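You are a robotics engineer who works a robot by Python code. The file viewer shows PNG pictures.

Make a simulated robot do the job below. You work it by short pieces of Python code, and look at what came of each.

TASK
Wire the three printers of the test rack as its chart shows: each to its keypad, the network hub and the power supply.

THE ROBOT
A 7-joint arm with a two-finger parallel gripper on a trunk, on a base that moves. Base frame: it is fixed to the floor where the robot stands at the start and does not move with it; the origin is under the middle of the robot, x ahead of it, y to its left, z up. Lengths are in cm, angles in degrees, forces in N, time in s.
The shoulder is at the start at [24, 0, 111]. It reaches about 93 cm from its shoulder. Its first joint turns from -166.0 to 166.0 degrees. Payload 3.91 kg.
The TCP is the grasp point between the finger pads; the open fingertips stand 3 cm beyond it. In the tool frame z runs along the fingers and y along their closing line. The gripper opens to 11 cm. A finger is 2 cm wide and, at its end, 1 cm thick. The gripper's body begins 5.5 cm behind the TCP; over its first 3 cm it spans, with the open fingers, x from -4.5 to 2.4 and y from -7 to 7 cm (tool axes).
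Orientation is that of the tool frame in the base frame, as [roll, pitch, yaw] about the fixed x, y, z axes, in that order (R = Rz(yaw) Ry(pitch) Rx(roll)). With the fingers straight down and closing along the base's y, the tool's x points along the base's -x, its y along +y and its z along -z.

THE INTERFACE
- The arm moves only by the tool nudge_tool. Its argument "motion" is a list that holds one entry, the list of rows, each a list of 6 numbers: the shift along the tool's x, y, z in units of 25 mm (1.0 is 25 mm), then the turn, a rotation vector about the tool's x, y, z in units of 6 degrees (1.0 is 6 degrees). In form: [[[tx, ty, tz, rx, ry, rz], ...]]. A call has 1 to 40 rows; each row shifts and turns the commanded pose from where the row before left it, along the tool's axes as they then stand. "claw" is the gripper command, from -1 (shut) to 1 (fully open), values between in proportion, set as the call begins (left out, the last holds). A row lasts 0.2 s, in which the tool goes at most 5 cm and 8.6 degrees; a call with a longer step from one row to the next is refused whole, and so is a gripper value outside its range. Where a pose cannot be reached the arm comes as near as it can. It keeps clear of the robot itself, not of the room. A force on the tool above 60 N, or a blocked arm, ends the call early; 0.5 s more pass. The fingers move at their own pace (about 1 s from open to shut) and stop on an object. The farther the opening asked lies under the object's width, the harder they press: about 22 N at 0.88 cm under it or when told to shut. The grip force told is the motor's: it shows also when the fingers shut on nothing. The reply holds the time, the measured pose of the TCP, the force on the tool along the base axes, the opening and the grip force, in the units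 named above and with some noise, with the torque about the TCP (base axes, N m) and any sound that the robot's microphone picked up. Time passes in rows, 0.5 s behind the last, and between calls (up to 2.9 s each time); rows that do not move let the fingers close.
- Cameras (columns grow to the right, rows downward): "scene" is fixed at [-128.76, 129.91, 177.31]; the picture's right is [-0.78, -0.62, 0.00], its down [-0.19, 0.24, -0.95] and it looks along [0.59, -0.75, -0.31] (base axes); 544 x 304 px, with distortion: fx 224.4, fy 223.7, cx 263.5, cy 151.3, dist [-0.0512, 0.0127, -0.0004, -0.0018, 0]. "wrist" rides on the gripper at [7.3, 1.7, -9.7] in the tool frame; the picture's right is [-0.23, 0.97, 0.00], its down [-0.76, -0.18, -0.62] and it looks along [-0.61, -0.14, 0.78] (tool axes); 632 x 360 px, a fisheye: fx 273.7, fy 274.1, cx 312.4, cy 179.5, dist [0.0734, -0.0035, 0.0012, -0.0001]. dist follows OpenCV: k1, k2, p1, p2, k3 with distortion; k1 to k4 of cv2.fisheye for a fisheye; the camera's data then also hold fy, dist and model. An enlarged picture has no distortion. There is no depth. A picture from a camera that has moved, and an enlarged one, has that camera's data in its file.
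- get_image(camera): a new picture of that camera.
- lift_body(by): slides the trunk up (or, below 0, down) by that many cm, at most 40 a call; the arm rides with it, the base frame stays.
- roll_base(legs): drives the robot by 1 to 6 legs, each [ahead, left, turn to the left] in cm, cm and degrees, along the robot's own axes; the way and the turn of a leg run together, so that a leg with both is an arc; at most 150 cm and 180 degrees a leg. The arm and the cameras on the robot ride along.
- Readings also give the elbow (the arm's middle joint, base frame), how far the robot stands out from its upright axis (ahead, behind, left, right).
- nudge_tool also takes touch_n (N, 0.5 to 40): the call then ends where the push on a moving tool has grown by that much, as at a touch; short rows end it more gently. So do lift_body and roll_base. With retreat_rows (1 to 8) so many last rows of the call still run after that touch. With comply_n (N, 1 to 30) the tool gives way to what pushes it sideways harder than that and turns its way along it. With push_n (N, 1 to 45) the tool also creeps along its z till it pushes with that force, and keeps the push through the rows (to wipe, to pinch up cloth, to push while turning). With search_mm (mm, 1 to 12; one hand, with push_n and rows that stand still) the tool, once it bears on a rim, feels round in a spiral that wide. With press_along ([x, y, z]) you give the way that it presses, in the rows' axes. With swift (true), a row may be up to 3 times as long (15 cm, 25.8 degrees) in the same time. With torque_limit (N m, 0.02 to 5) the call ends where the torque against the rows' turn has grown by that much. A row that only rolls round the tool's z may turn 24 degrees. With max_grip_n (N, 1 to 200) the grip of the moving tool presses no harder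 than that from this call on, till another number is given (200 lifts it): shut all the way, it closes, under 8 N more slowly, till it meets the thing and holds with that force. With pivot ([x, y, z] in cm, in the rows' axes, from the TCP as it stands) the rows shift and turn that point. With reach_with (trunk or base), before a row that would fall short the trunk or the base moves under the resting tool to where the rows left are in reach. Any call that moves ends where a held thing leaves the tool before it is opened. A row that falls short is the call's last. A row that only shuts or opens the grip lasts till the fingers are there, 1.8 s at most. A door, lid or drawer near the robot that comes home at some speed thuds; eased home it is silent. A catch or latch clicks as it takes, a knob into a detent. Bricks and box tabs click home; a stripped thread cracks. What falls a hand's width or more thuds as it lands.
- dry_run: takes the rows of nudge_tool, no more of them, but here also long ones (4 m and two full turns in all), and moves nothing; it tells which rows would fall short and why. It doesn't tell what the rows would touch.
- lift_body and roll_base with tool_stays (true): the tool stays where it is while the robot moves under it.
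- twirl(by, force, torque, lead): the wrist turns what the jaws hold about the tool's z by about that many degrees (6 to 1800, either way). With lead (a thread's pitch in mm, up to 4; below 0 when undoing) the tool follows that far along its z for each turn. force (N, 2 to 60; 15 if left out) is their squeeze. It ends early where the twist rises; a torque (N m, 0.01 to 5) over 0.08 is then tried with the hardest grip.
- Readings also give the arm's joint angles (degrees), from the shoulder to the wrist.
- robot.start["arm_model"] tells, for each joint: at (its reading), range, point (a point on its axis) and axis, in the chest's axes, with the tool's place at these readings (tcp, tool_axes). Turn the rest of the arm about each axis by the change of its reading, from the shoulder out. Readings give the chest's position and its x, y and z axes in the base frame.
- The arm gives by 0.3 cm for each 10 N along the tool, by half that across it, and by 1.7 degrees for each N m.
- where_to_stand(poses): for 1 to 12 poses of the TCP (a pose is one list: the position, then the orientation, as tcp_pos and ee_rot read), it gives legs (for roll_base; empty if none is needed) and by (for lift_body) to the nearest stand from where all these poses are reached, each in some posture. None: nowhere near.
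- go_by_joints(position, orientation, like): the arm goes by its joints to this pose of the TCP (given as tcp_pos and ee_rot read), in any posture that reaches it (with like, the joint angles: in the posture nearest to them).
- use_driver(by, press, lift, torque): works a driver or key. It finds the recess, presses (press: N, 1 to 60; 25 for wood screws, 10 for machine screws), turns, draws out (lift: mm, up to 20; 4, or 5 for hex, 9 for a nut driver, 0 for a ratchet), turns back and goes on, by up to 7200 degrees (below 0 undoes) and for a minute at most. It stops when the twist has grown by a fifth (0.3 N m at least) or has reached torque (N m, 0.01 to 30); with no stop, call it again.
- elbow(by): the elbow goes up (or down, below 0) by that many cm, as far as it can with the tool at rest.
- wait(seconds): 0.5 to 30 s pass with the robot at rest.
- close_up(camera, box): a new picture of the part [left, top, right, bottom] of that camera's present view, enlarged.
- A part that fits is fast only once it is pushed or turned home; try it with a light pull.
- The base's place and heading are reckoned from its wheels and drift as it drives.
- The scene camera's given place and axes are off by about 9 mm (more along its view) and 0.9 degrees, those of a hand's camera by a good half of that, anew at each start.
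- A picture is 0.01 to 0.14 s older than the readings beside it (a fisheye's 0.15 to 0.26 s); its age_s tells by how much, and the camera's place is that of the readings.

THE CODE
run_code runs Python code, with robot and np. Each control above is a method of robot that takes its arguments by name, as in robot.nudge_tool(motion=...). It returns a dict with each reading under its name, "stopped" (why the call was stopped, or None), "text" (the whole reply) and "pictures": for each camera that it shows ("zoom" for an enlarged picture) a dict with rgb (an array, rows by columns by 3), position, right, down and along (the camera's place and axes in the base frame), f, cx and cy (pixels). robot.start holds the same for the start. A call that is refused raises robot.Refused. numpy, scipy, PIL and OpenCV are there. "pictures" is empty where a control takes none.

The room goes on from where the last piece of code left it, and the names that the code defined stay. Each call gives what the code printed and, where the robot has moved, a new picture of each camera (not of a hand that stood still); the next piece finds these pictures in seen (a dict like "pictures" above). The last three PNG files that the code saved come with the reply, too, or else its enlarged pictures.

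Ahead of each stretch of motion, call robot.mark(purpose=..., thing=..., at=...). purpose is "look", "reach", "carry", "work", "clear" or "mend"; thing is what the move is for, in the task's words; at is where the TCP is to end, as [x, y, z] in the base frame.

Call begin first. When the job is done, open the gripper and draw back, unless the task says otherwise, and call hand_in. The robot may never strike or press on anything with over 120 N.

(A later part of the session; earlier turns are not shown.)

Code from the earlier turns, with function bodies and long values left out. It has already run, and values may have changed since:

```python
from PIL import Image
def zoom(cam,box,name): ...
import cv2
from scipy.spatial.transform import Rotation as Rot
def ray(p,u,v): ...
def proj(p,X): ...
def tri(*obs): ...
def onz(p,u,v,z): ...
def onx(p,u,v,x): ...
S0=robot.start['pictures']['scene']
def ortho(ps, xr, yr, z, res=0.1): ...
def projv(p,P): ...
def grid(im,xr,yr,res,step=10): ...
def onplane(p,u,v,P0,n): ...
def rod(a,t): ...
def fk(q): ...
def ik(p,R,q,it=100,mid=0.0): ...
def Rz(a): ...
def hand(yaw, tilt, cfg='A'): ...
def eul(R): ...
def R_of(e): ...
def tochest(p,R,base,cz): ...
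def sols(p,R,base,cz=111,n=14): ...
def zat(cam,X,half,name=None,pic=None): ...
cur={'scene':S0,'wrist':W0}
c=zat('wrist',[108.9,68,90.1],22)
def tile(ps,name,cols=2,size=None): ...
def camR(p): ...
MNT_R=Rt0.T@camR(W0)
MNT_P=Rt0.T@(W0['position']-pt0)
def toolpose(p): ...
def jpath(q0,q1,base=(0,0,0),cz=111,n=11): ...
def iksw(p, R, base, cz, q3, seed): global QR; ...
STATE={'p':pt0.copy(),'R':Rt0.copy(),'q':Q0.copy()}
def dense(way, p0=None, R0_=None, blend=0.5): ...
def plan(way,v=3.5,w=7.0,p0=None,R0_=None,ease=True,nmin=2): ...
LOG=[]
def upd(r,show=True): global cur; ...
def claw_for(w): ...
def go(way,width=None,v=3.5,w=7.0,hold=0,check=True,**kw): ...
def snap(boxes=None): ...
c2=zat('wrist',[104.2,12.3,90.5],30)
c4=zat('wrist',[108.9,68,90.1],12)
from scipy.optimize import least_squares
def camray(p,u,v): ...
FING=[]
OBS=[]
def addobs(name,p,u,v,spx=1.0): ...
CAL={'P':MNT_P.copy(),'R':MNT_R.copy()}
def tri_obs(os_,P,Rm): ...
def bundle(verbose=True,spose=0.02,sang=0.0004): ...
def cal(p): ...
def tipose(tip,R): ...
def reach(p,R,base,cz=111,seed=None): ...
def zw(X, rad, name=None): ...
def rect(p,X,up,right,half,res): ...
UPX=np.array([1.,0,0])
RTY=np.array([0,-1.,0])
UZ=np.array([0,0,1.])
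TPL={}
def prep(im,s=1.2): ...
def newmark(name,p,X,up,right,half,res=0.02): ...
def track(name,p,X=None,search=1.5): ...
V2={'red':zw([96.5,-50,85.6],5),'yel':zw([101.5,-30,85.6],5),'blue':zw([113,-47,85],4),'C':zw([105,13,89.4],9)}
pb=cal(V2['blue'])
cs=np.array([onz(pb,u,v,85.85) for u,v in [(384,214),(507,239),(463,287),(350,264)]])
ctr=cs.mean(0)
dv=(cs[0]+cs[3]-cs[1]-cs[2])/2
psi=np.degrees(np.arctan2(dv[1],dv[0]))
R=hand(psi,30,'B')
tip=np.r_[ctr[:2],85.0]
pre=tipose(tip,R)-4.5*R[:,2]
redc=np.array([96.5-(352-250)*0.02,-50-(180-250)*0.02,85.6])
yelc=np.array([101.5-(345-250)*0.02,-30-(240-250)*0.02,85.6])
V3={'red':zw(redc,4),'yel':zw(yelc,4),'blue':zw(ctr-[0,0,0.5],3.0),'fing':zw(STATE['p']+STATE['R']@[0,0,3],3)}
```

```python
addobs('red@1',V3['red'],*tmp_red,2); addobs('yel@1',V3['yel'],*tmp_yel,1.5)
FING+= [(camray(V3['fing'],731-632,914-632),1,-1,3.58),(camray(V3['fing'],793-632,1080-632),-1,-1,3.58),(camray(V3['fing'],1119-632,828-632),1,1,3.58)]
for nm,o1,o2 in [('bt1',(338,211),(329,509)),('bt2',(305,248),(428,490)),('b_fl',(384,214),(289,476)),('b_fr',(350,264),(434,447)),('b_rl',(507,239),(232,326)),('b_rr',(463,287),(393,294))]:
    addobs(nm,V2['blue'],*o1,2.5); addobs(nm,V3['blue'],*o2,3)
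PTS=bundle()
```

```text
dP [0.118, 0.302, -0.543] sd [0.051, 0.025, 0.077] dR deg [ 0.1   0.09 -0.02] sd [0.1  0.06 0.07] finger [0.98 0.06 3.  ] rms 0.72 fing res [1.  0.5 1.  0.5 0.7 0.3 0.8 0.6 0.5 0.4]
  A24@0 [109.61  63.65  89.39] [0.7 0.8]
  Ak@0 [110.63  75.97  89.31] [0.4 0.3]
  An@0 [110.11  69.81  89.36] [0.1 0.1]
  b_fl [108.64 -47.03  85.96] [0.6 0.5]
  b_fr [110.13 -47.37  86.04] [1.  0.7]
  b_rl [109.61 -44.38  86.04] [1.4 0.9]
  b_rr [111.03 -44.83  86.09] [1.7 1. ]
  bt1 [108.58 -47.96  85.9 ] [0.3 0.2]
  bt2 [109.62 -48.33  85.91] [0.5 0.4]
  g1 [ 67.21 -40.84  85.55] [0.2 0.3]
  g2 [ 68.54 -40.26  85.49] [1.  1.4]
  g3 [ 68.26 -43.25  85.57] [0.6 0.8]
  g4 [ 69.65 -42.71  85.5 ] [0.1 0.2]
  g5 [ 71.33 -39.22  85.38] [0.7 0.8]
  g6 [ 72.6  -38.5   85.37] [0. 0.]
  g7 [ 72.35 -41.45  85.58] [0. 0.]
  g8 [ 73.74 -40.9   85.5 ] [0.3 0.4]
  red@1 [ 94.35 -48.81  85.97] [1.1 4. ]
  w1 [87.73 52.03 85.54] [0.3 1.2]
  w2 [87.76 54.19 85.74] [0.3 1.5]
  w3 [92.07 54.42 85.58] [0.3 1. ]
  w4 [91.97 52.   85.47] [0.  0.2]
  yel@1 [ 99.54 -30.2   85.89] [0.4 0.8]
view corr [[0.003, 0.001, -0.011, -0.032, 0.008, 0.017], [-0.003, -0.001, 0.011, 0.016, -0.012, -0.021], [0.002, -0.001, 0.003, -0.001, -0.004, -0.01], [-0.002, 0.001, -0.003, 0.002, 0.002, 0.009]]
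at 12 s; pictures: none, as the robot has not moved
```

```python
def boxpts(x0,x1,w,h): return np.array([[x,y,z] for x in (x0,x1) for y in (-w/2,w/2) for z in (-h/2,h/2)])
EDG=[(0,1),(2,3),(4,5),(6,7),(0,2),(1,3),(4,6),(5,7),(0,4),(1,5),(2,6),(3,7)]
def drawbox(im,p,O,R,x0,x1,w,h,col=(255,255,0)):
    uv=[proj(p,O+R@c_) for c_ in boxpts(x0,x1,w,h)]
    for i,j in EDG: cv2.line(im,tuple(int(round(x*16)) for x in uv[i]),tuple(int(round(x*16)) for x in uv[j]),col,1,cv2.LINE_AA,4)
def ring(im,p,O,R,x,r,col=(255,255,0)):
    uv=np.array([proj(p,O+R@[x,r*np.cos(t),r*np.sin(t)]) for t in np.linspace(0,2*np.pi,49)])
    cv2.polylines(im,[np.round(uv*16).astype(np.int32)],False,col,1,cv2.LINE_AA,4)
# plug frame: origin on the axis at the body's front face, x toward the tip
DIM={'blue':dict(L=3.0,W=1.7,H=1.4,tl=0.9,tw=1.17,th=1.0)}
def drawplug(p,kind,O,R,im=None):
    im=p['rgb'].copy() if im is None else im; q=cal(p); D=DIM[kind]
    if kind=='orange':
        for x in (0,-D['L']): ring(im,q,O,R,x,D['W']/2,(0,255,0))
        for x in (0,D['tl']): ring(im,q,O,R,x,D['tw']/2,(255,0,0))
    else:
        drawbox(im,q,O,R,-D['L'],0,D['W'],D['H']); drawbox(im,q,O,R,0,D['tl'],D['tw'],D['th'],(255,0,0))
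    return im
def Rplug(yaw,pitch=0,roll=0): return Rot.from_euler('ZYX',[yaw,-pitch,roll],degrees=True).as_matrix()
# corner picks (sharp-corner estimates): (picture,u,v,part,corner signs)
picks=[(V3['blue'],216,214,'b',(-1,1,-1)),(V3['blue'],385,181,'b',(-1,-1,-1)),(V3['blue'],226,322,'b',(-1,1,1)),(V3['blue'],398,288,'b',(-1,-1,1)),(V3['blue'],286,478,'b',(0,1,1)),(V3['blue'],437,447,'b',(0,-1,1)),
(V3['blue'],329,509,'t',(1,1,1)),(V3['blue'],428,490,'t',(1,-1,1)),
(V2['blue'],384,213,'b',(0,1,1)),(V2['blue'],346,266,'b',(0,-1,1)),(V2['blue'],509,237,'b',(-1,1,1)),(V2['blue'],464,290,'b',(-1,-1,1)),(V2['blue'],376,167,'b',(0,1,-1)),(V2['blue'],496,190,'b',(-1,1,-1)),(V2['blue'],338,211,'t',(1,1,1)),(V2['blue'],305,248,'t',(1,-1,1)),(V2['blue'],331,173,'t',(1,1,-1))]
def f(x):
    O=x[:3];R=Rplug(x[3]);L,W,H,tl,tw,th=x[4:10]; r=[]
    for p,u,v,part,s in picks:
        c_=[s[0]*L,-s[1]*W/2,s[2]*H/2] if part=='b' else [s[0]*tl,-s[1]*tw/2,s[2]*th/2]
        r+=list(proj(cal(p),O+R@c_)-[u,v])
    return r
s=least_squares(f,[109.4,-47.2,85.3,-109,3,1.7,1.4,0.9,1.17,1.0]); print(s.x,np.abs(s.fun).max())
DIM['blue']=dict(zip(['L','W','H','tl','tw','th'],s.x[4:])); O=s.x[:3]; RP=Rplug(s.x[3])
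tile([drawplug(V2['blue'],'blue',O,RP),drawplug(V3['blue'],'blue',O,RP)],'z1.png')
```

```text
[ 109.41  -47.22   85.43 -109.68    2.79    1.59    1.19    0.97    1.1     0.94] 8.407887302820313
at 12 s; pictures: z1.png
```

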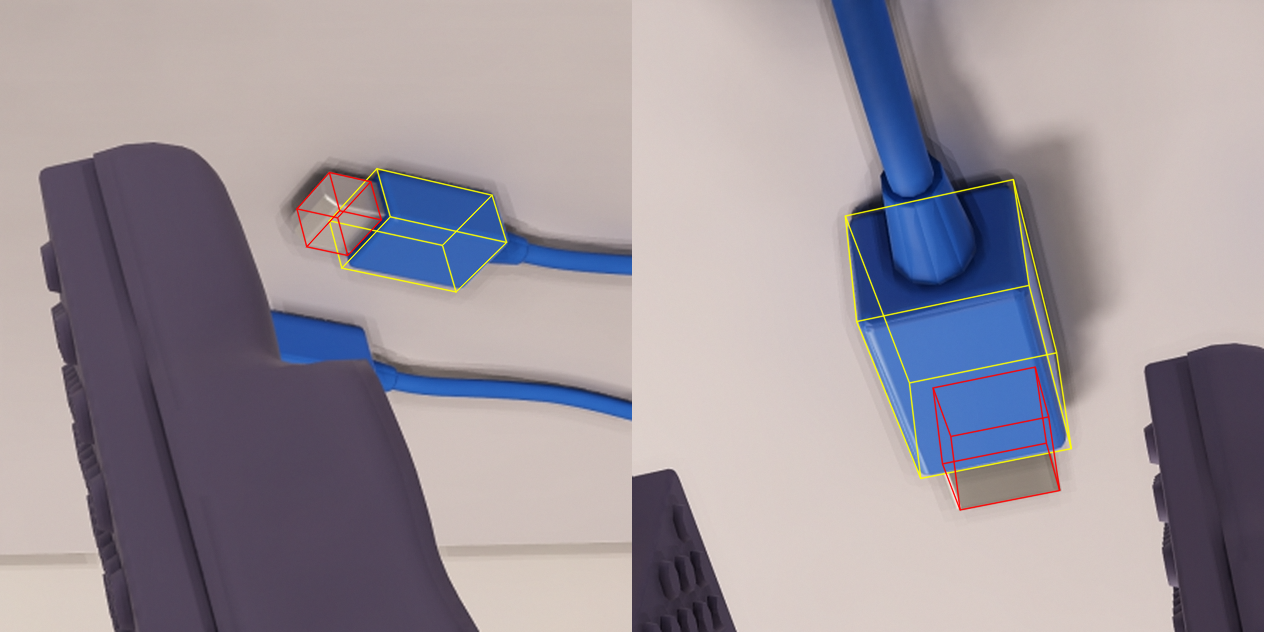

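```python
ZT=84.78
def grasp_pose(O,psi,tilt=30,cfg='B',back=1.6,clear=0.1,zt=None):
    R=hand(psi,tilt,cfg); T=np.array(O,float)+Rz(psi)@[-back,0,0]
    T[2]=(ZT if zt is None else zt)+clear+abs(np.sin(np.radians(tilt)))*1.0
    return tipose(T,R),R
def line(p1,R1,steps,width=None,hold=0,**kw):
    # straight move in the given fractions
    p0,Ra=STATE['p'],STATE['R']; rv=Rot.from_matrix(Ra.T@R1).as_rotvec(); fr=np.r_[0,np.cumsum(steps)/np.sum(steps)]
    poses=[(p0+(np.array(p1)-p0)*t,Ra@Rot.from_rotvec(rv*t).as_matrix()) for t in fr]
    rows=[[float(x) for x in np.r_[a[1].T@(b[0]-a[0])/2.5,np.degrees(Rot.from_matrix(a[1].T@b[1]).as_rotvec())/6]] for a,b in zip(poses[:-1],poses[1:])]+[[0.]*6]*hold
    if width is not None: kw['claw']=claw_for(width)
    r=robot.nudge_tool(motion=[rows],**kw); upd(r)
    print('   err',STATE['p']-p1,np.degrees(Rot.from_matrix(STATE['R']@R1.T).as_rotvec())); return r
def grip(width=0,**kw):
    r=robot.nudge_tool(motion=[[[0.]*6]*2],claw=claw_for(width),**kw); return upd(r)
PLUG=(O.copy(),RP.copy())
gp,gR=grasp_pose(O,s.x[3]); print(gp,STATE['p'])
r=line(gp,gR,[5,8,8,8,7,5,3,1.5,0.8,0.5],hold=2,touch_n=4)
z=zw(O+RP@[-1,0,0],3.0); Image.fromarray(drawplug(z,'blue',O,RP)).save('z1.png'); V4=z
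```

```text
[110.45 -44.3   87.98] [111.06 -42.13  91.5 ]
t 15.2 stop None | p [110.42 -44.14  88.15] read [110.44, -44.2, 88.0] rot [-179.87   30.     70.74] | F [-0.6, 1.1, 0.2] T [0.01, -0.02, 0.02] | grip 3.56 0.0 
   q [-17.1, 81.0, 75.1, 34.8, -102.6, -92.3, 91.9] elbow [78.36, -27.31, 106.47] base [19.36, -34.88, -0.3] cz 111.14 []
   err [-0.03  0.16  0.18] [0.04 0.1  0.35]
at 15 s; pictures: scene, wrist, z1.png
```

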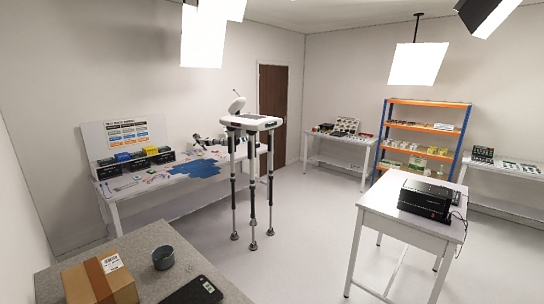

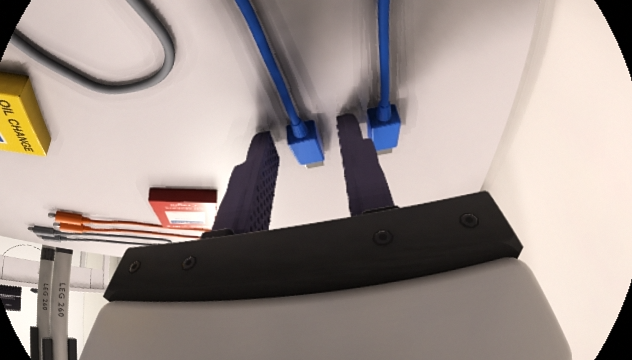

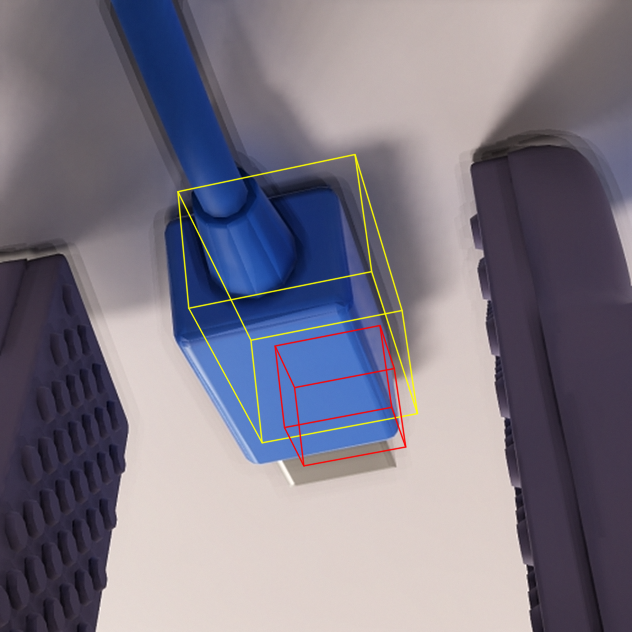

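```python
for t,p,R,tp,er,q,ch,b in LOG:
    pf,Rf,_,_=fk(np.array(q)); Rb=Rz(b[2]); pf=Rb@pf+ch; Rf=Rb@Rf
    print(t,'cam',p,'read-cam',np.array(tp)-p,'fk-cam',pf-p,'rot read',np.degrees(Rot.from_matrix(R_of(er)@R.T).as_rotvec()),'rot fk',np.degrees(Rot.from_matrix(Rf@R.T).as_rotvec()),ch)
for i in range(3):
    w=robot.get_image(camera='wrist')['pictures']['wrist']; print(toolpose(w)[0],w['position'].tolist(),w['age_s'])
print(toolpose(V4)[0],toolpose(V3['blue'])[0],toolpose(V3['red'])[0],toolpose(V3['fing'])[0])
```

```text
3.8 cam [ 66.11 -28.15 108.13] read-cam [-0.07  0.06  0.09] fk-cam [-0.21  0.21 -0.02] rot read [ 0.05  0.01 -0.15] rot fk [ 0.18  0.06 -0.12] [13.96, 0.05, 110.98]
7.9 cam [ 85.06 -62.82 108.02] read-cam [0.03 0.02 0.1 ] fk-cam [-0.13 -0.09  0.04] rot read [-0.05  0.06 -0.02] rot fk [ 0.02  0.01 -0.22] [33.13, -34.65, 110.88]
12.4 cam [111.06 -42.13  91.5 ] read-cam [-0.1  -0.26  0.03] fk-cam [-0.11 -0.48  0.09] rot read [0.06 0.01 0.  ] rot fk [ 0.05 -0.04 -0.19] [33.21, -34.8, 111.14]
15.2 cam [110.42 -44.14  88.15] read-cam [ 0.02 -0.06 -0.15] fk-cam [-0.04 -0.39  0.02] rot read [ 0.02  0.06 -0.08] rot fk [ 0.05 -0.02 -0.15] [33.19, -34.79, 111.14]
[110.42 -44.14  88.15] [115.73, -34.21, 92.94] 0.156
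[110.42 -44.14  88.15] [115.73, -34.21, 92.94] 0.156
[110.42 -44.14  88.15] [115.73, -34.21, 92.94] 0.156
[110.42 -44.14  88.15] [111.06 -42.13  91.5 ] [111.06 -42.13  91.5 ] [111.06 -42.13  91.5 ]
at 15 s; pictures: none, as the robot has not moved
```

```python
def withpose(p,tp,tR):
    M=tR@CAL['R']; q=dict(p); q.update(position=np.array(tp)+tR@CAL['P'],right=M[:,0],down=M[:,1],along=M[:,2],cal=True); return q
Image.fromarray(drawplug(withpose(V4,gp,gR),'blue',O,RP)).save('z1.png')
```

```text
at 15 s; pictures: z1.png
```

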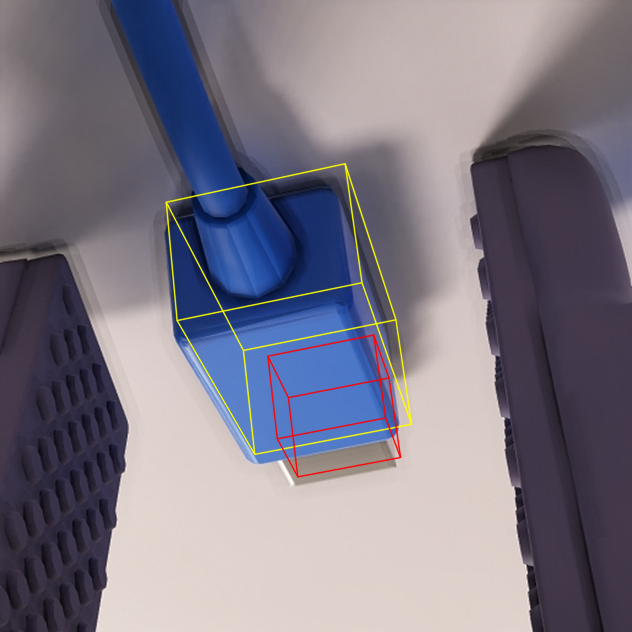

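```python
def avgR(Rs,ws): return Rot.from_matrix(np.array(Rs)).mean(weights=np.array(ws)).as_matrix()
POSES={}
def upd(r,show=True,exp=None,sig=0.08):
    if 'wrist' in r.get('pictures',{}): w=r['pictures']['wrist']
    else: w=robot.get_image(camera='wrist')['pictures']['wrist']
    if 'scene' in r.get('pictures',{}): cur['scene']=r['pictures']['scene']
    pc,Rc=toolpose(w); ps=[pc,np.array(r['tcp_pos'])]; Rs=[Rc,R_of(r['ee_rot'])]; ws=[1/0.08**2]*2; wr=[1,1]
    m=(ps[0]+ps[1])/2; dev=None
    if exp is not None:
        dev=m-exp[0]; s2=STATE.get('var',0.003)+sig**2
        if not r['stopped'] and np.linalg.norm(dev)<0.35: ps.append(np.array(exp[0])); ws.append(1/s2)
    p=np.average(ps,0,ws); R=avgR(Rs,wr); STATE['var']=1/sum(ws)
    cur['wrist']=w; POSES[tuple(np.round(w['position'],2))]=(p,R)
    STATE.update(p=p,R=R,q=np.array(r['joint angles']),r=r,base=np.array(r['robot x, y, heading']),cz=r['chest position'][2])
    LOG.append((r['time_s'],p,R,r['tcp_pos'],r['ee_rot'],r['joint angles'],r['chest position'],r['robot x, y, heading']))
    known=('time_s','tcp_pos','ee_rot','ft_force','ft_torque','grip_width','grasp_force','joint angles','elbow','trunk travel','robot x','stands out','chest ','joints allow')
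    extra=[l for l in r['text'].split('\n') if not l.startswith(known)]
    if show: print('t',r['time_s'],'stop',r['stopped'],'| p',p,'rot',eul(R),'| F',r['ft_force'],'T',r['ft_torque'],'| grip',r['grip_width'],r['grasp_force'],'\n   q',r['joint angles'],'elbow',r['elbow'],'base',r['robot x, y, heading'],'cz',r['chest position'][2],extra,'\n   dev',dev,None if exp is None else np.degrees(Rot.from_matrix(R@exp[1].T).as_rotvec()))
    return r
def bestpose(p):
    return POSES.get(tuple(np.round(p['position'],2))) or toolpose(p)
def cal(p):
    if p.get('model')=='radial' or p.get('cal') or np.linalg.norm(p['position']-S0['position'])<1: return p
    return withpose(p,*bestpose(p))
def addobs(name,p,u,v,spx=1.0):
    tp,tR=bestpose(p); d=camray(p,u,v); OBS.append((name,tp,tR,d,max(spx*d[2]**1.5/p['f'],0.0002)))
def torows(poses): return [[float(x) for x in np.r_[a[1].T@(b[0]-a[0])/2.5,np.degrees(Rot.from_matrix(a[1].T@b[1]).as_rotvec())/6]] for a,b in zip(poses[:-1],poses[1:])]
def go(way,width=None,v=3.5,w=7.0,hold=0,check=True,**kw):
    rows,poses=plan(way,v,w); rows=rows+[[0.]*6]*hold
    if width is not None: kw['claw']=claw_for(width)
    if check:
        chk=rows if len(rows)<=40 else torows(poses[::2]+[poses[-1]])
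        d=robot.dry_run(motion=[chk])
        if 'every row is in reach' not in d['text']: print('DRY:',d['text']); return None
    for i in range(0,len(rows),40):
        r=robot.nudge_tool(motion=[rows[i:i+40]],**kw)
        if r['stopped']: break
    return upd(r,exp=poses[-1],sig=0.1)
def line(p1,R1,steps,width=None,hold=0,**kw):
    p0,Ra=STATE['p'],STATE['R']; R1=Ra if R1 is None else R1; rv=Rot.from_matrix(Ra.T@R1).as_rotvec(); fr=np.r_[0,np.cumsum(steps)/np.sum(steps)]
    poses=[(p0+(np.array(p1)-p0)*t,Ra@Rot.from_rotvec(rv*t).as_matrix()) for t in fr]
    if width is not None: kw['claw']=claw_for(width)
    r=robot.nudge_tool(motion=[torows(poses)+[[0.]*6]*hold],**kw); return upd(r,exp=poses[-1],sig=0.05)
def grip(width=0,**kw):
    e=(STATE['p'],STATE['R']); r=robot.nudge_tool(motion=[[[0.]*6]],claw=claw_for(width),**kw); return upd(r,exp=e,sig=0.02)
STATE['p']=(gp+STATE['p']+np.array(STATE['r']['tcp_pos']))/3
r=grip(0)
V5=zw(O+RP@[-1,0,0],2.5); Image.fromarray(drawplug(V5,'blue',O,RP)).save('z1.png')
```

```text
t 16.1 stop None | p [110.44 -44.21  88.05] rot [179.9   29.68  70.3 ] | F [0.8, -0.5, 2.4] T [0.02, 0.01, -0.01] | grip 1.5 21.7 
   q [-17.1, 81.0, 75.2, 35.1, -102.4, -92.2, 92.0] elbow [78.36, -27.31, 106.47] base [19.36, -34.88, -0.3] cz 111.14 ['mean force: [0.1, 0.79, 1.66]'] 
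   dev [-0.   -0.    0.01] [ 0.23 -0.29 -0.33]
at 16 s; pictures: scene, wrist, z1.png
```

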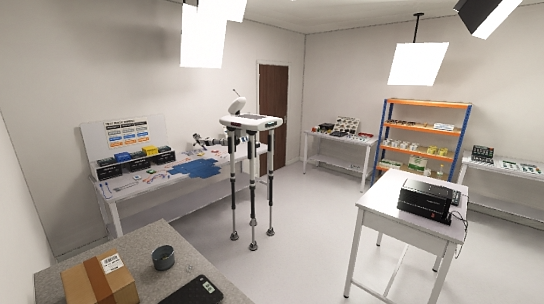

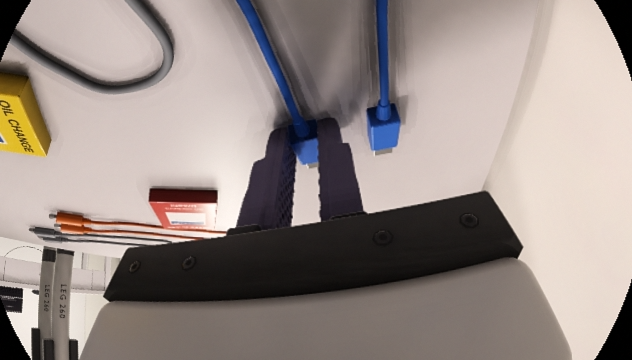

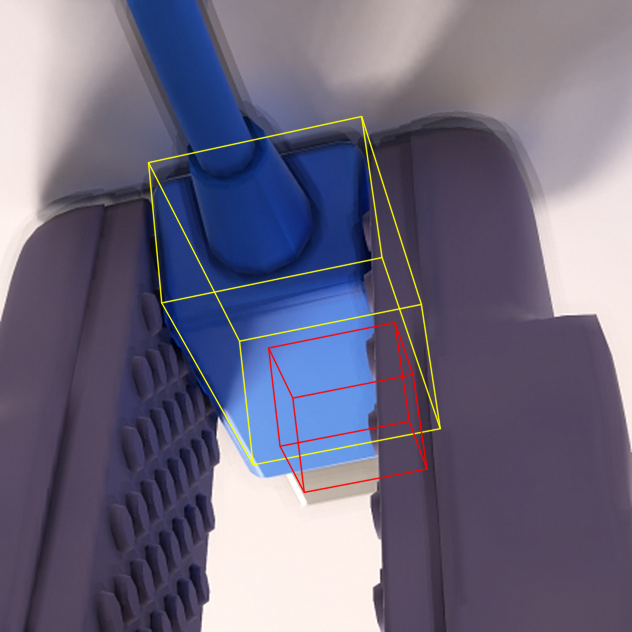

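```python
HB=[272,112,342,182]
def inhand(box=HB): return robot.close_up(camera='wrist',box=box)['pictures']['zoom']
H1=inhand(); G1=(STATE['p'].copy(),STATE['R'].copy())
robot.mark(purpose='carry',thing='blue network cable to the NET port of printer C',at=[101,13,92.5])
p=STATE['p']
r=go([(p+[0,0,9],hand(-108,30,'B'),0.4),([110,-42,122],hand(-50,45,'B')),([108,-43,156],hand(-5,80,'B'))],v=3.2,w=6,hold=3)
H2=inhand(); tile([H1,H2],'z1.png')
zoom('scene',[150,60,290,180],'z2.png')
```

```text
t 21.9 stop None | p [108.06 -42.94 156.  ] rot [-179.14   80.    176.05] | F [-0.5, -0.3, 0.1] T [0.02, 0.01, 0.0] | grip 1.5 22.4 
   q [-17.9, 116.3, 38.0, 58.3, -41.2, -77.8, -25.4] elbow [73.52, -27.4, 129.53] base [19.36, -34.88, -0.3] cz 110.92 ['mean force: [0.01, -0.46, -0.24]'] 
   dev [0.08 0.07 0.  ] [-0.15  0.01  0.21]
at 22 s; pictures: scene, wrist, z1.png, z2.png
```

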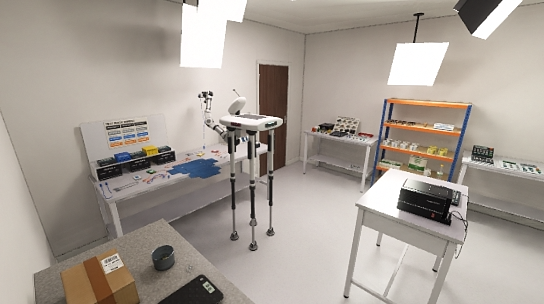

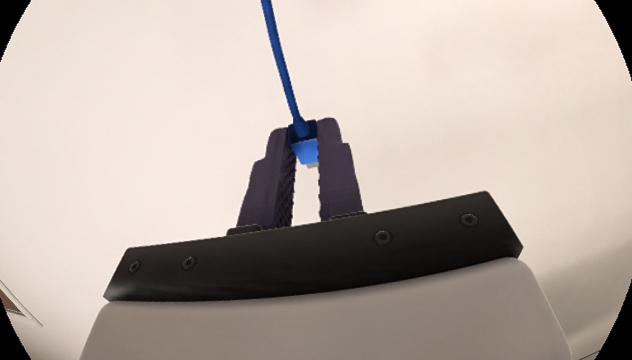

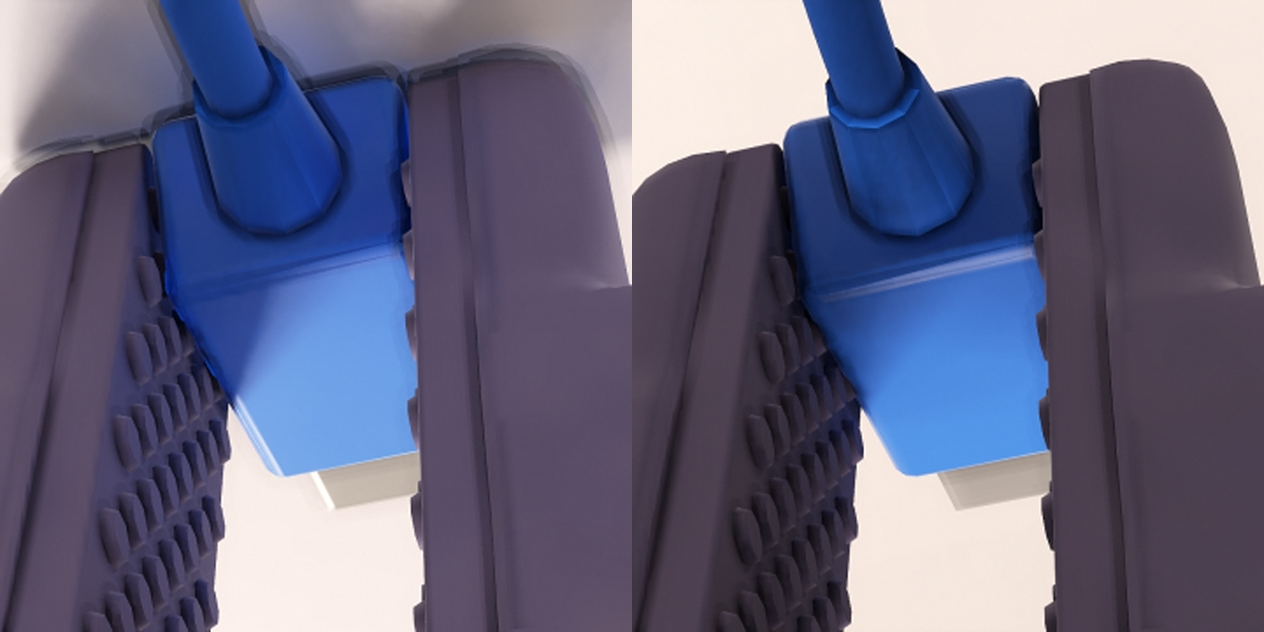

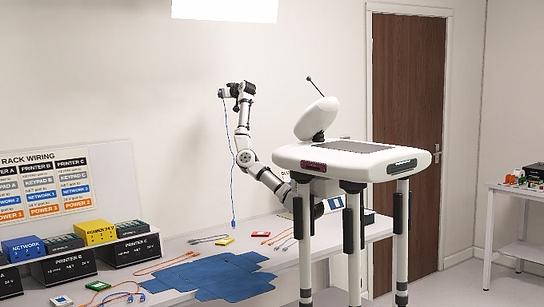

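```python
za=zoom('scene',[192,120,238,150],'z1.png'); zb=zoom('scene',[196,86,226,108],'z2.png')
for z_ in (85,90,95): print(z_,proj(za,[106,-43,z_]))
print(proj(zb,STATE['p']),proj(zb,cal(cur['wrist'])['position']))
```

```text
85 [175.17 324.01]
90 [172.05 287.18]
95 [168.9  249.95]
[118.42 150.23] [174.79 222.95]
at 26 s; pictures: z1.png, z2.png
```

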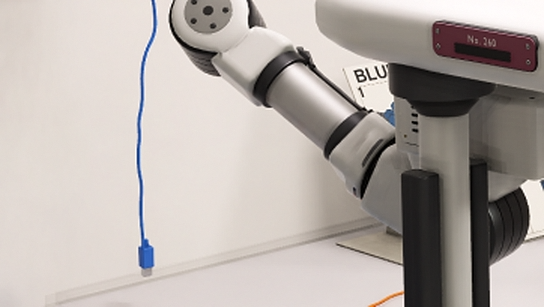

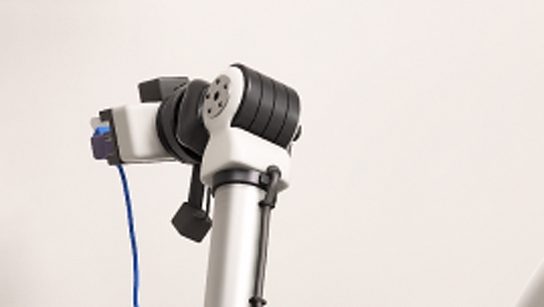

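```python
print([onz(cal(V2['C']),u,v,89.6) for u,v in [(868-632,962-632),(955-632,964-632),(1040-632,965-632)]])
r=go([([73,-33,156],hand(65,80,'B'),0.45),([75,-20,145],hand(68,72,'B')),([79,-3,127],hand(45,50,'B')),([84,10,112],hand(10,35,'B')),([91.5,14.5,101],hand(-5,30,'B'))],v=3.2,w=6,hold=2)
if r:
    H3=inhand(); zoom('scene',[150,135,225,180],'z2.png'); V6=zw([103.5,14,91],10,'z1.png')
```

```text
[array([104.02,   7.1 ,  89.6 ]), array([104.49,  13.11,  89.6 ]), array([104.89,  19.09,  89.6 ])]
t 38.2 stop None | p [ 91.49  14.48 100.96] rot [179.89  30.25 174.97] | F [-0.1, -0.3, 0.4] T [-0.01, -0.05, -0.01] | grip 1.5 22.3 
   q [-18.2, 95.3, -85.6, 68.8, 63.0, -96.3, 89.0] elbow [76.19, -20.29, 114.58] base [19.36, -34.88, -0.3] cz 110.94 ['mean force: [0.42, -0.07, -0.23]'] 
   dev [-0.01 -0.02 -0.05] [ 0.07 -0.25  0.02]
at 39 s; pictures: scene, wrist, z2.png, z1.png
```

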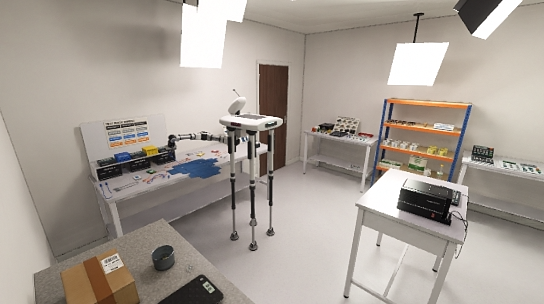

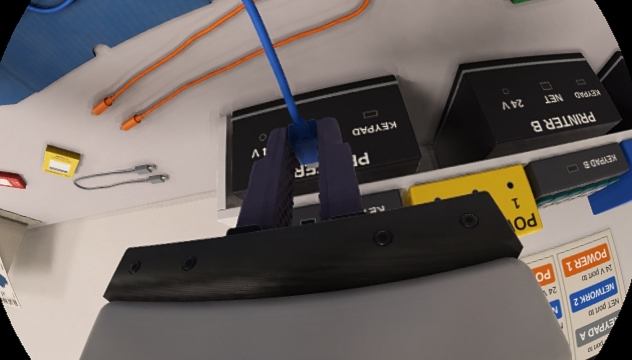

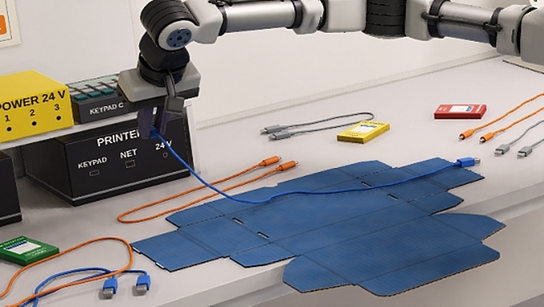

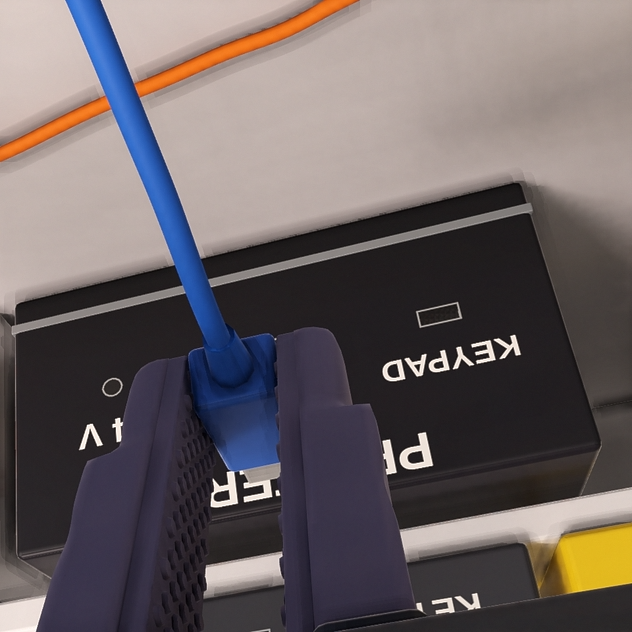

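```python
from scipy.ndimage import map_coordinates
from scipy.optimize import minimize
RK={'O':np.array([106.9,41.0,89.6]),'yaw':-4.5}
PORT={'Ak':(0,34,0),'An':(0,28,0),'A24':(0,22,0),'Bk':(0,6,0),'Bn':(0,0,0),'B24':(0,-6,0),'Ck':(0,-22,0),'Cn':(0,-28,0),'C24':(0,-34,0),
 'KA':(0,26,10.2),'N1':(0,17.8,10.5),'N2':(0,14,10.5),'N3':(0,10.2,10.5),'KB':(0,-2,10.2),'P1':(0,-10.2,10.5),'P2':(0,-14,10.5),'P3':(0,-17.8,10.5),'KC':(0,-30,10.2)}
PORT={k:np.array(v,float) for k,v in PORT.items()}
def portX(n): return RK['O']+Rz(RK['yaw'])@PORT[n]
def kindof(n): return 'orange' if (n.endswith('24') or n[0]=='P') else ('blue' if (n.endswith('n') or n[0]=='N') else 'grey')
def facerect(p,X,half=1.6,res=0.008): return rect(p,X,UZ,Rz(RK['yaw'])@[0,-1,0],half,res)
PZ={}
for n_ in ['C24','Ck','B24','Bn','Bk','KB','P1']: PZ[n_]=zw(portX(n_),2.2)
tile([facerect(PZ[n_],portX(n_)) for n_ in PZ],'z1.png',4)
```

```text
at 41 s; pictures: z1.png
```

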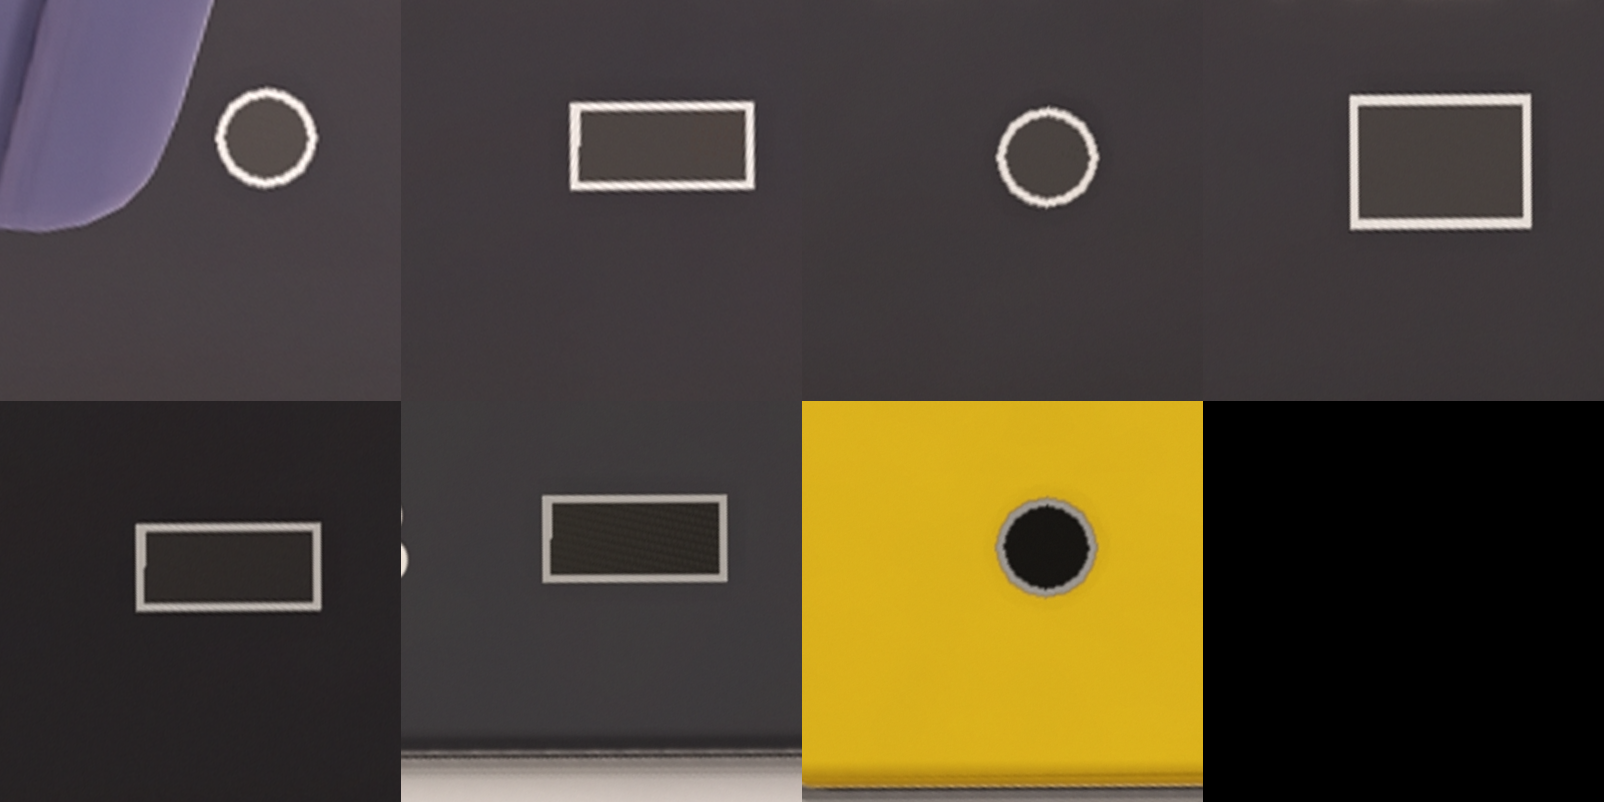

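```python
OUT={'orange':(0.74,0.74),'grey':(1.41,0.63),'blue':(1.39,1.0)}   # mid-line size of the outlines
def outline(kind,sc=1.0,off=0.0):
    w,h=OUT[kind]; w=w*sc+2*off; h=h*sc+2*off
    if kind=='orange':
        t=np.linspace(0,2*np.pi,80,endpoint=False); return np.c_[w/2*np.cos(t),h/2*np.sin(t)]
    t=np.linspace(-0.47,0.47,20)
    return np.vstack([np.c_[t*w,np.full(20,h/2)],np.c_[t*w,np.full(20,-h/2)],np.c_[np.full(20,w/2),t*h],np.c_[np.full(20,-w/2),t*h]])
def fitport(p,n_,X=None,half=1.6,res=0.008,search=None):
    X=portX(n_) if X is None else X; kind=kindof(n_)
    im=facerect(p,X,half,res); g=cv2.GaussianBlur(im.min(2).astype(np.float32),(0,0),0.016/res); c0=(im.shape[0]-1)/2
    def samp(pts,a,b): return map_coordinates(g,[c0-(pts[:,1]+b)/res,c0+(pts[:,0]+a)/res],order=1,mode='nearest')
    def vals(a,b,sc=1): return samp(outline(kind,sc),a,b)-np.maximum(samp(outline(kind,sc,0.085),a,b),samp(outline(kind,sc,-0.085),a,b))
    sr=half-0.55 if search is None else search
    gs=np.arange(-sr,sr+1e-6,0.03); O0,O1,O2=outline(kind),outline(kind,1,0.085),outline(kind,1,-0.085)
    A,B=np.meshgrid(gs,gs,indexing='ij')
    def S(pts): return map_coordinates(g,[c0-(pts[:,1]+B[...,None])/res,c0+(pts[:,0]+A[...,None])/res],order=1,mode='nearest')
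    sc_=np.clip(S(O0)-np.maximum(S(O1),S(O2)),0,60).mean(-1); i,j=np.unravel_index(sc_.argmax(),sc_.shape)
    s=minimize(lambda x:-np.clip(vals(*x),0,None).mean(),[gs[i],gs[j],1.0],method='Nelder-Mead',options=dict(xatol=1e-3,fatol=1e-2,initial_simplex=np.array([gs[i],gs[j],1.0])+np.vstack([np.zeros(3),np.diag([0.02,0.02,0.015])])))
    a,b,sc=s.x; Y=X+a*(Rz(RK['yaw'])@[0,-1,0])+b*UZ; frac=(vals(a,b,sc)>20).mean()
    vis=im.copy()
    for q in outline(kind,sc): cv2.circle(vis,(int(round(c0+(q[0]+a)/res)),int(round(c0-(q[1]+b)/res))),1,(255,0,0),-1)
    cv2.putText(vis,n_,(5,20),0,0.7,(0,255,0),2)
    return dict(n=n_,Y=Y,uv=proj(cal(p),Y),sc=sc,frac=frac,vis=vis,pic=p,ab=(a,b))
PF=[]
for n_ in PZ:
    f_=fitport(PZ[n_],n_); PF.append(f_); print(n_,f_['Y'],round(f_['sc'],3),f_['frac'])
PF2=[]
for n_ in ['C24','Cn','Ck','KC','B24']:
    f_=fitport(V2['C'],n_,half=2.0); PF2.append(f_); print(n_,f_['Y'],round(f_['sc'],3),f_['frac'])
tile([f_['vis'] for f_ in PF+PF2],'z1.png',6,260)
for n_ in ['C24','Ck','B24']:
    a_=[f_ for f_ in PF if f_['n']==n_][0]; b_=[f_ for f_ in PF2 if f_['n']==n_][0]
    print(n_,tri((cal(a_['pic']),*a_['uv']),(cal(b_['pic']),*b_['uv'])))
```

```text
C24 [104.19   6.58  90.1 ] 0.968 1.0
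Ck [105.14  18.58  90.04] 0.999 1.0
B24 [106.4   34.66  89.94] 0.975 1.0
Bn [106.88  40.7   89.91] 0.99 1.0
Bk [107.35  46.75  89.88] 1.004 1.0
KB [106.72  38.74 100.3 ] 1.005 1.0
P1 [106.07  30.48 100.53] 0.976 1.0
C24 [104.28   7.68  89.39] 0.945 1.0
Cn [104.76  13.82  89.35] 0.982 1.0
Ck [105.24  19.97  89.31] 0.983 1.0
KC [104.61  11.91  99.8 ] 0.999 1.0
B24 [106.54  36.46  89.19] 0.924 0.6625
C24 (array([103.96,   6.61,  89.96]), [0.24, 0.24])
Ck (array([104.85,  18.56,  89.93]), [0.24, 0.24])
B24 (array([106.01,  34.47,  89.9 ]), [0.24, 0.24])
at 41 s; pictures: z1.png
```

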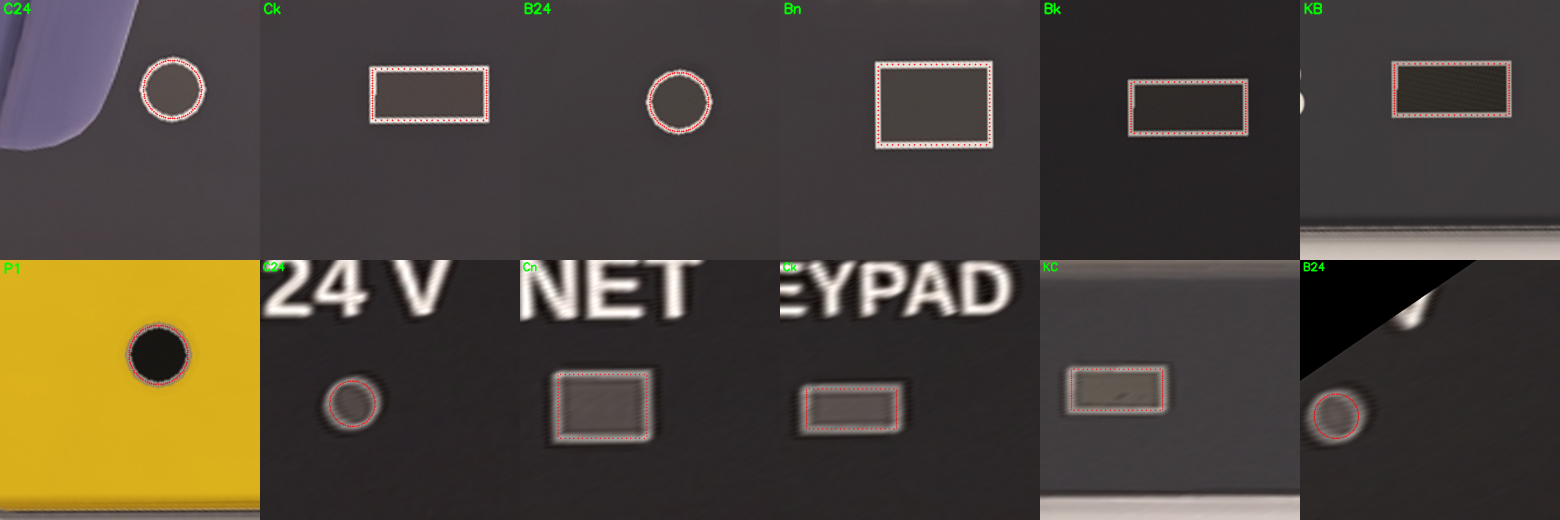

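```python
POBS=[]  # (port, stand, tool p, tool R, ray, sigma)
STAND=1
NOM={k:v.copy() for k,v in PORT.items()}
RKS={0:np.array([107.6,41.7,-4.8]),1:np.array([106.7,40.6,-4.5])}; RKZ=[90.0]
def addport(f_,stand=None,s=0.012):
    p=f_['pic']; tp,tR=bestpose(p); d=camray(p,*f_['uv']); dist=np.linalg.norm(f_['Y']-cal(p)['position'])
    POBS.append((f_['n'],STAND if stand is None else stand,tp,tR,d,max(s/dist,0.0003)))
for f_ in PF: addport(f_)
for f_ in PF2[:4]: addport(f_,s=0.04)
for nm,o1,o2 in [('A24',(c4,81,320),(c,74,284)),('An',(c4,243,315),(c,270,271)),('Ak',(c4,399,310),(c,469,257))]:
    for o in (o1,o2): POBS.append((nm,0,*toolpose(o[0]),camray(*o),0.0005))
for nm,uv in [('C24',(679-632,318)),('Cn',(878-632,312)),('Ck',(1069-632,306.5))]: POBS.append((nm,0,*toolpose(c2),camray(c2,*uv),0.0005))
OBS=[o for o in OBS if not o[0].endswith('@0')]
PN=list(NOM); DEV={n_:('A' if n_[0]=='A' else 'B' if n_[0]=='B' else 'C' if n_[0]=='C' else n_ if n_[0]=='K' else n_[0]) for n_ in PN}; DN=sorted(set(DEV.values()))
def bundle2(verbose=False,spose=0.065,sang=0.0016):
    from scipy.sparse import lil_matrix
    names=sorted({o[0] for o in OBS if sum(x[0]==o[0] for x in OBS)>1})
    X0=np.array([tri_obs([o for o in OBS if o[0]==n_],CAL['P'],CAL['R']) for n_ in names])
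    fo=[o for o in OBS if o[0] in names]; use=[(o[1],o[2],o[3],o[4]) for o in fo]+[o[2:] for o in POBS]
    views=[]; vi=[]
    for o in use:
        k=[i for i,v in enumerate(views) if np.allclose(v,o[0],atol=1e-6)]
        if not k: views.append(o[0]); k=[len(views)-1]
        vi.append(k[0])
    nv=len(views); ni=[names.index(o[0]) for o in fo]; sts=sorted(RKS); si=[sts.index(o[1]) for o in POBS]; pi_=[PN.index(o[0]) for o in POBS]
    TP,TR,DD,SS=[np.array([o[k] for o in use]) for k in range(4)]
    E1=np.cross(DD,[0,1,0]); E1/=np.linalg.norm(E1,axis=1)[:,None]; E2=np.cross(DD,E1)
    NM=np.array([NOM[n_] for n_ in PN]); di=[DN.index(DEV[n_]) for n_ in PN]
    sdev=np.array([[0.04,0.05,0.005] if d_ in 'ABC' else [0.4,0.3,0.3] for d_ in DN]); 
    sidx=np.array([{'N1':1,'N3':-1,'P1':1,'P3':-1}.get(n_,0) for n_ in PN])
    sizes=[9,6*nv,3*len(names),3*len(sts),1,3*len(DN),1]; cut=np.cumsum(sizes)[:-1]
    FD=np.array([f_[0] for f_ in FING]); FS=np.array([f_[1:] for f_ in FING],float)
    def f(x,full=False):
        m,V,X,K,kz,dd,sp=np.split(x,cut); V=V.reshape(-1,6); X=X.reshape(-1,3); K=K.reshape(-1,3); dd=dd.reshape(-1,3)
        P=MNT_P+m[:3]; Rm=MNT_R@Rot.from_rotvec(m[3:6]).as_matrix()
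        v=(np.c_[FS[:,0]*m[6],FS[:,1]*(FS[:,2]/2+m[7]),np.full(len(FS),m[8])]-P)@Rm; v/=np.linalg.norm(v,axis=1)[:,None]; fr=(v-FD)/0.002
        L=NM+dd[di]; L[:,1]+=sidx*sp[0]
        a=np.radians(K[si,2]); l=L[pi_]; XP=np.c_[K[si,0]+np.cos(a)*l[:,0]-np.sin(a)*l[:,1],K[si,1]+np.sin(a)*l[:,0]+np.cos(a)*l[:,1],kz[0]+l[:,2]]
        XX=np.vstack([X[ni],XP]); Rv=Rot.from_rotvec(V[:,3:]).as_matrix()[vi]@TR
        o=TP+V[vi,:3]+Rv@P; v=np.einsum('nji,nj->ni',Rv@Rm,XX-o); v/=np.linalg.norm(v,axis=1)[:,None]
        e=np.stack([(v*E1).sum(1),(v*E2).sum(1)],1)/SS[:,None]
        if full: return P,Rm,fr,e,V,X,K,kz,L
        return np.concatenate([m[:3]/0.4,m[3:6]/0.01,[(m[6]-1)/0.03,(m[7]-0.05)/0.05,(m[8]-3)/0.03],fr.ravel(),e.ravel(),(V[:,:3]/spose).ravel(),(V[:,3:]/sang).ravel(),(dd/sdev).ravel(),sp/0.2])
    x0=np.r_[CAL['P']-MNT_P,Rot.from_matrix(MNT_R.T@CAL['R']).as_rotvec(),1,0.05,3,np.zeros(6*nv),X0.ravel(),np.array([RKS[k] for k in sts]).ravel(),RKZ[0],np.zeros(3*len(DN)),0]
    s=least_squares(f,x0,x_scale='jac',max_nfev=30); s=least_squares(f,s.x,loss='soft_l1',f_scale=2,x_scale='jac',max_nfev=30)
    P,Rm,fr,e,V,X,K,kz,L=f(s.x,True); CAL.update(P=P,R=Rm); RKZ[0]=kz[0]
    for k,kk in zip(sts,K): RKS[k]=kk.copy()
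    for n_,l in zip(PN,L): PORT[n_]=l.copy()
    RK.update(O=np.r_[RKS[STAND][:2],kz[0]],yaw=RKS[STAND][2])
    sd=np.sqrt(np.diag(np.linalg.pinv(s.jac.T@s.jac)))
    print('dP',s.x[:3].round(3).tolist(),'sd',sd[:3].round(3).tolist(),'dR',np.degrees(s.x[3:6]),'sd',np.degrees(sd[3:6]),'finger',s.x[6:9],'rms',np.sqrt((e**2).mean()).round(2),'fing',np.abs(fr).max().round(1))
    print('rack',RK,'sd',np.split(sd,cut)[3][-3:],np.split(sd,cut)[4])
    print('port res',[(o[0],round(float(np.abs(x).max()),1)) for o,x in zip(POBS,e[len(fo):]) if np.abs(x).max()>2])
    if verbose:
        print({k:v.round(2).tolist() for k,v in PORT.items()}); print(np.c_[V[:,:3],np.degrees(V[:,3:])].round(2))
    global VIEWC; VIEWC=[(v,c_) for v,c_ in zip(views,V)]
    return dict(zip(names,X))
PTS=bundle2(True); print(portX('Cn')); print({k:v for k,v in PTS.items() if k[0] in 'bry'})
```

```text
dP [0.151, 0.294, -0.609] sd [0.055, 0.033, 0.076] dR [0.09 0.12 0.16] sd [0.16 0.1  0.07] finger [0.99 0.08 3.  ] rms 0.52 fing 0.6
rack {'O': array([106.65,  40.54,  90.08]), 'yaw': np.float64(-4.370267263757266)} sd [0.12 0.09 0.15] [0.1]
port res []
{'Ak': [-0.0, 34.02, 0.0], 'An': [-0.0, 28.02, 0.0], 'A24': [-0.0, 22.02, 0.0], 'Bk': [-0.0, 6.0, -0.0], 'Bn': [-0.0, -0.0, -0.0], 'B24': [-0.0, -6.0, -0.0], 'Ck': [0.01, -22.02, -0.0], 'Cn': [0.01, -28.02, -0.0], 'C24': [0.01, -34.02, -0.0], 'KA': [-0.0, 26.0, 10.2], 'N1': [0.0, 17.8, 10.5], 'N2': [0.0, 14.0, 10.5], 'N3': [0.0, 10.2, 10.5], 'KB': [0.0, -1.98, 10.3], 'P1': [-0.0, -10.19, 10.5], 'P2': [-0.0, -13.99, 10.5], 'P3': [-0.0, -17.8, 10.5], 'KC': [-0.02, -29.98, 10.28]}
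[[-0.06  0.04 -0.01 -0.    0.03  0.19]
 [ 0.06 -0.04  0.02 -0.08 -0.05 -0.08]
 [-0.   -0.   -0.    0.05 -0.02 -0.16]
 [ 0.01  0.01  0.06  0.04  0.04  0.17]
 [-0.01 -0.01 -0.08  0.01  0.03 -0.02]]
[104.52  12.6   90.08]
{'b_fl': array([108.67, -47.02,  86.03]), 'b_fr': array([110.16, -47.37,  86.11]), 'b_rl': array([109.64, -44.36,  86.11]), 'b_rr': array([111.06, -44.81,  86.16]), 'bt1': array([108.61, -47.95,  85.97]), 'bt2': array([109.65, -48.32,  85.98]), 'red@1': array([ 94.36, -48.77,  86.04]), 'yel@1': array([ 99.63, -30.14,  86.03])}
at 41 s; pictures: none, as the robot has not moved
```

```python
def toolpic(p): return withpose(p,np.zeros(3),np.eye(3))
def Rin(tilt,cfg='B'): return hand(0,tilt,cfg).T     # plug axes in the tool frame
Oin=G1[1].T@(np.array([109.43,-47.21,85.5])-G1[0]); print(Oin,Rin(30).T@Oin)
Oin[1]=0
def big(im,k=2): return cv2.resize(im,None,fx=k,fy=k,interpolation=cv2.INTER_CUBIC)
tile([drawplug(toolpic(H2),'blue',Oin,Rin(30)),drawplug(toolpic(H3),'blue',Oin,Rin(30))],'z1.png')
Image.fromarray(big(H2['rgb'])).save('z2.png')
```

```text
[-1.48  0.06  3.78] [ 3.18  0.06 -2.53]
at 41 s; pictures: z1.png, z2.png
```

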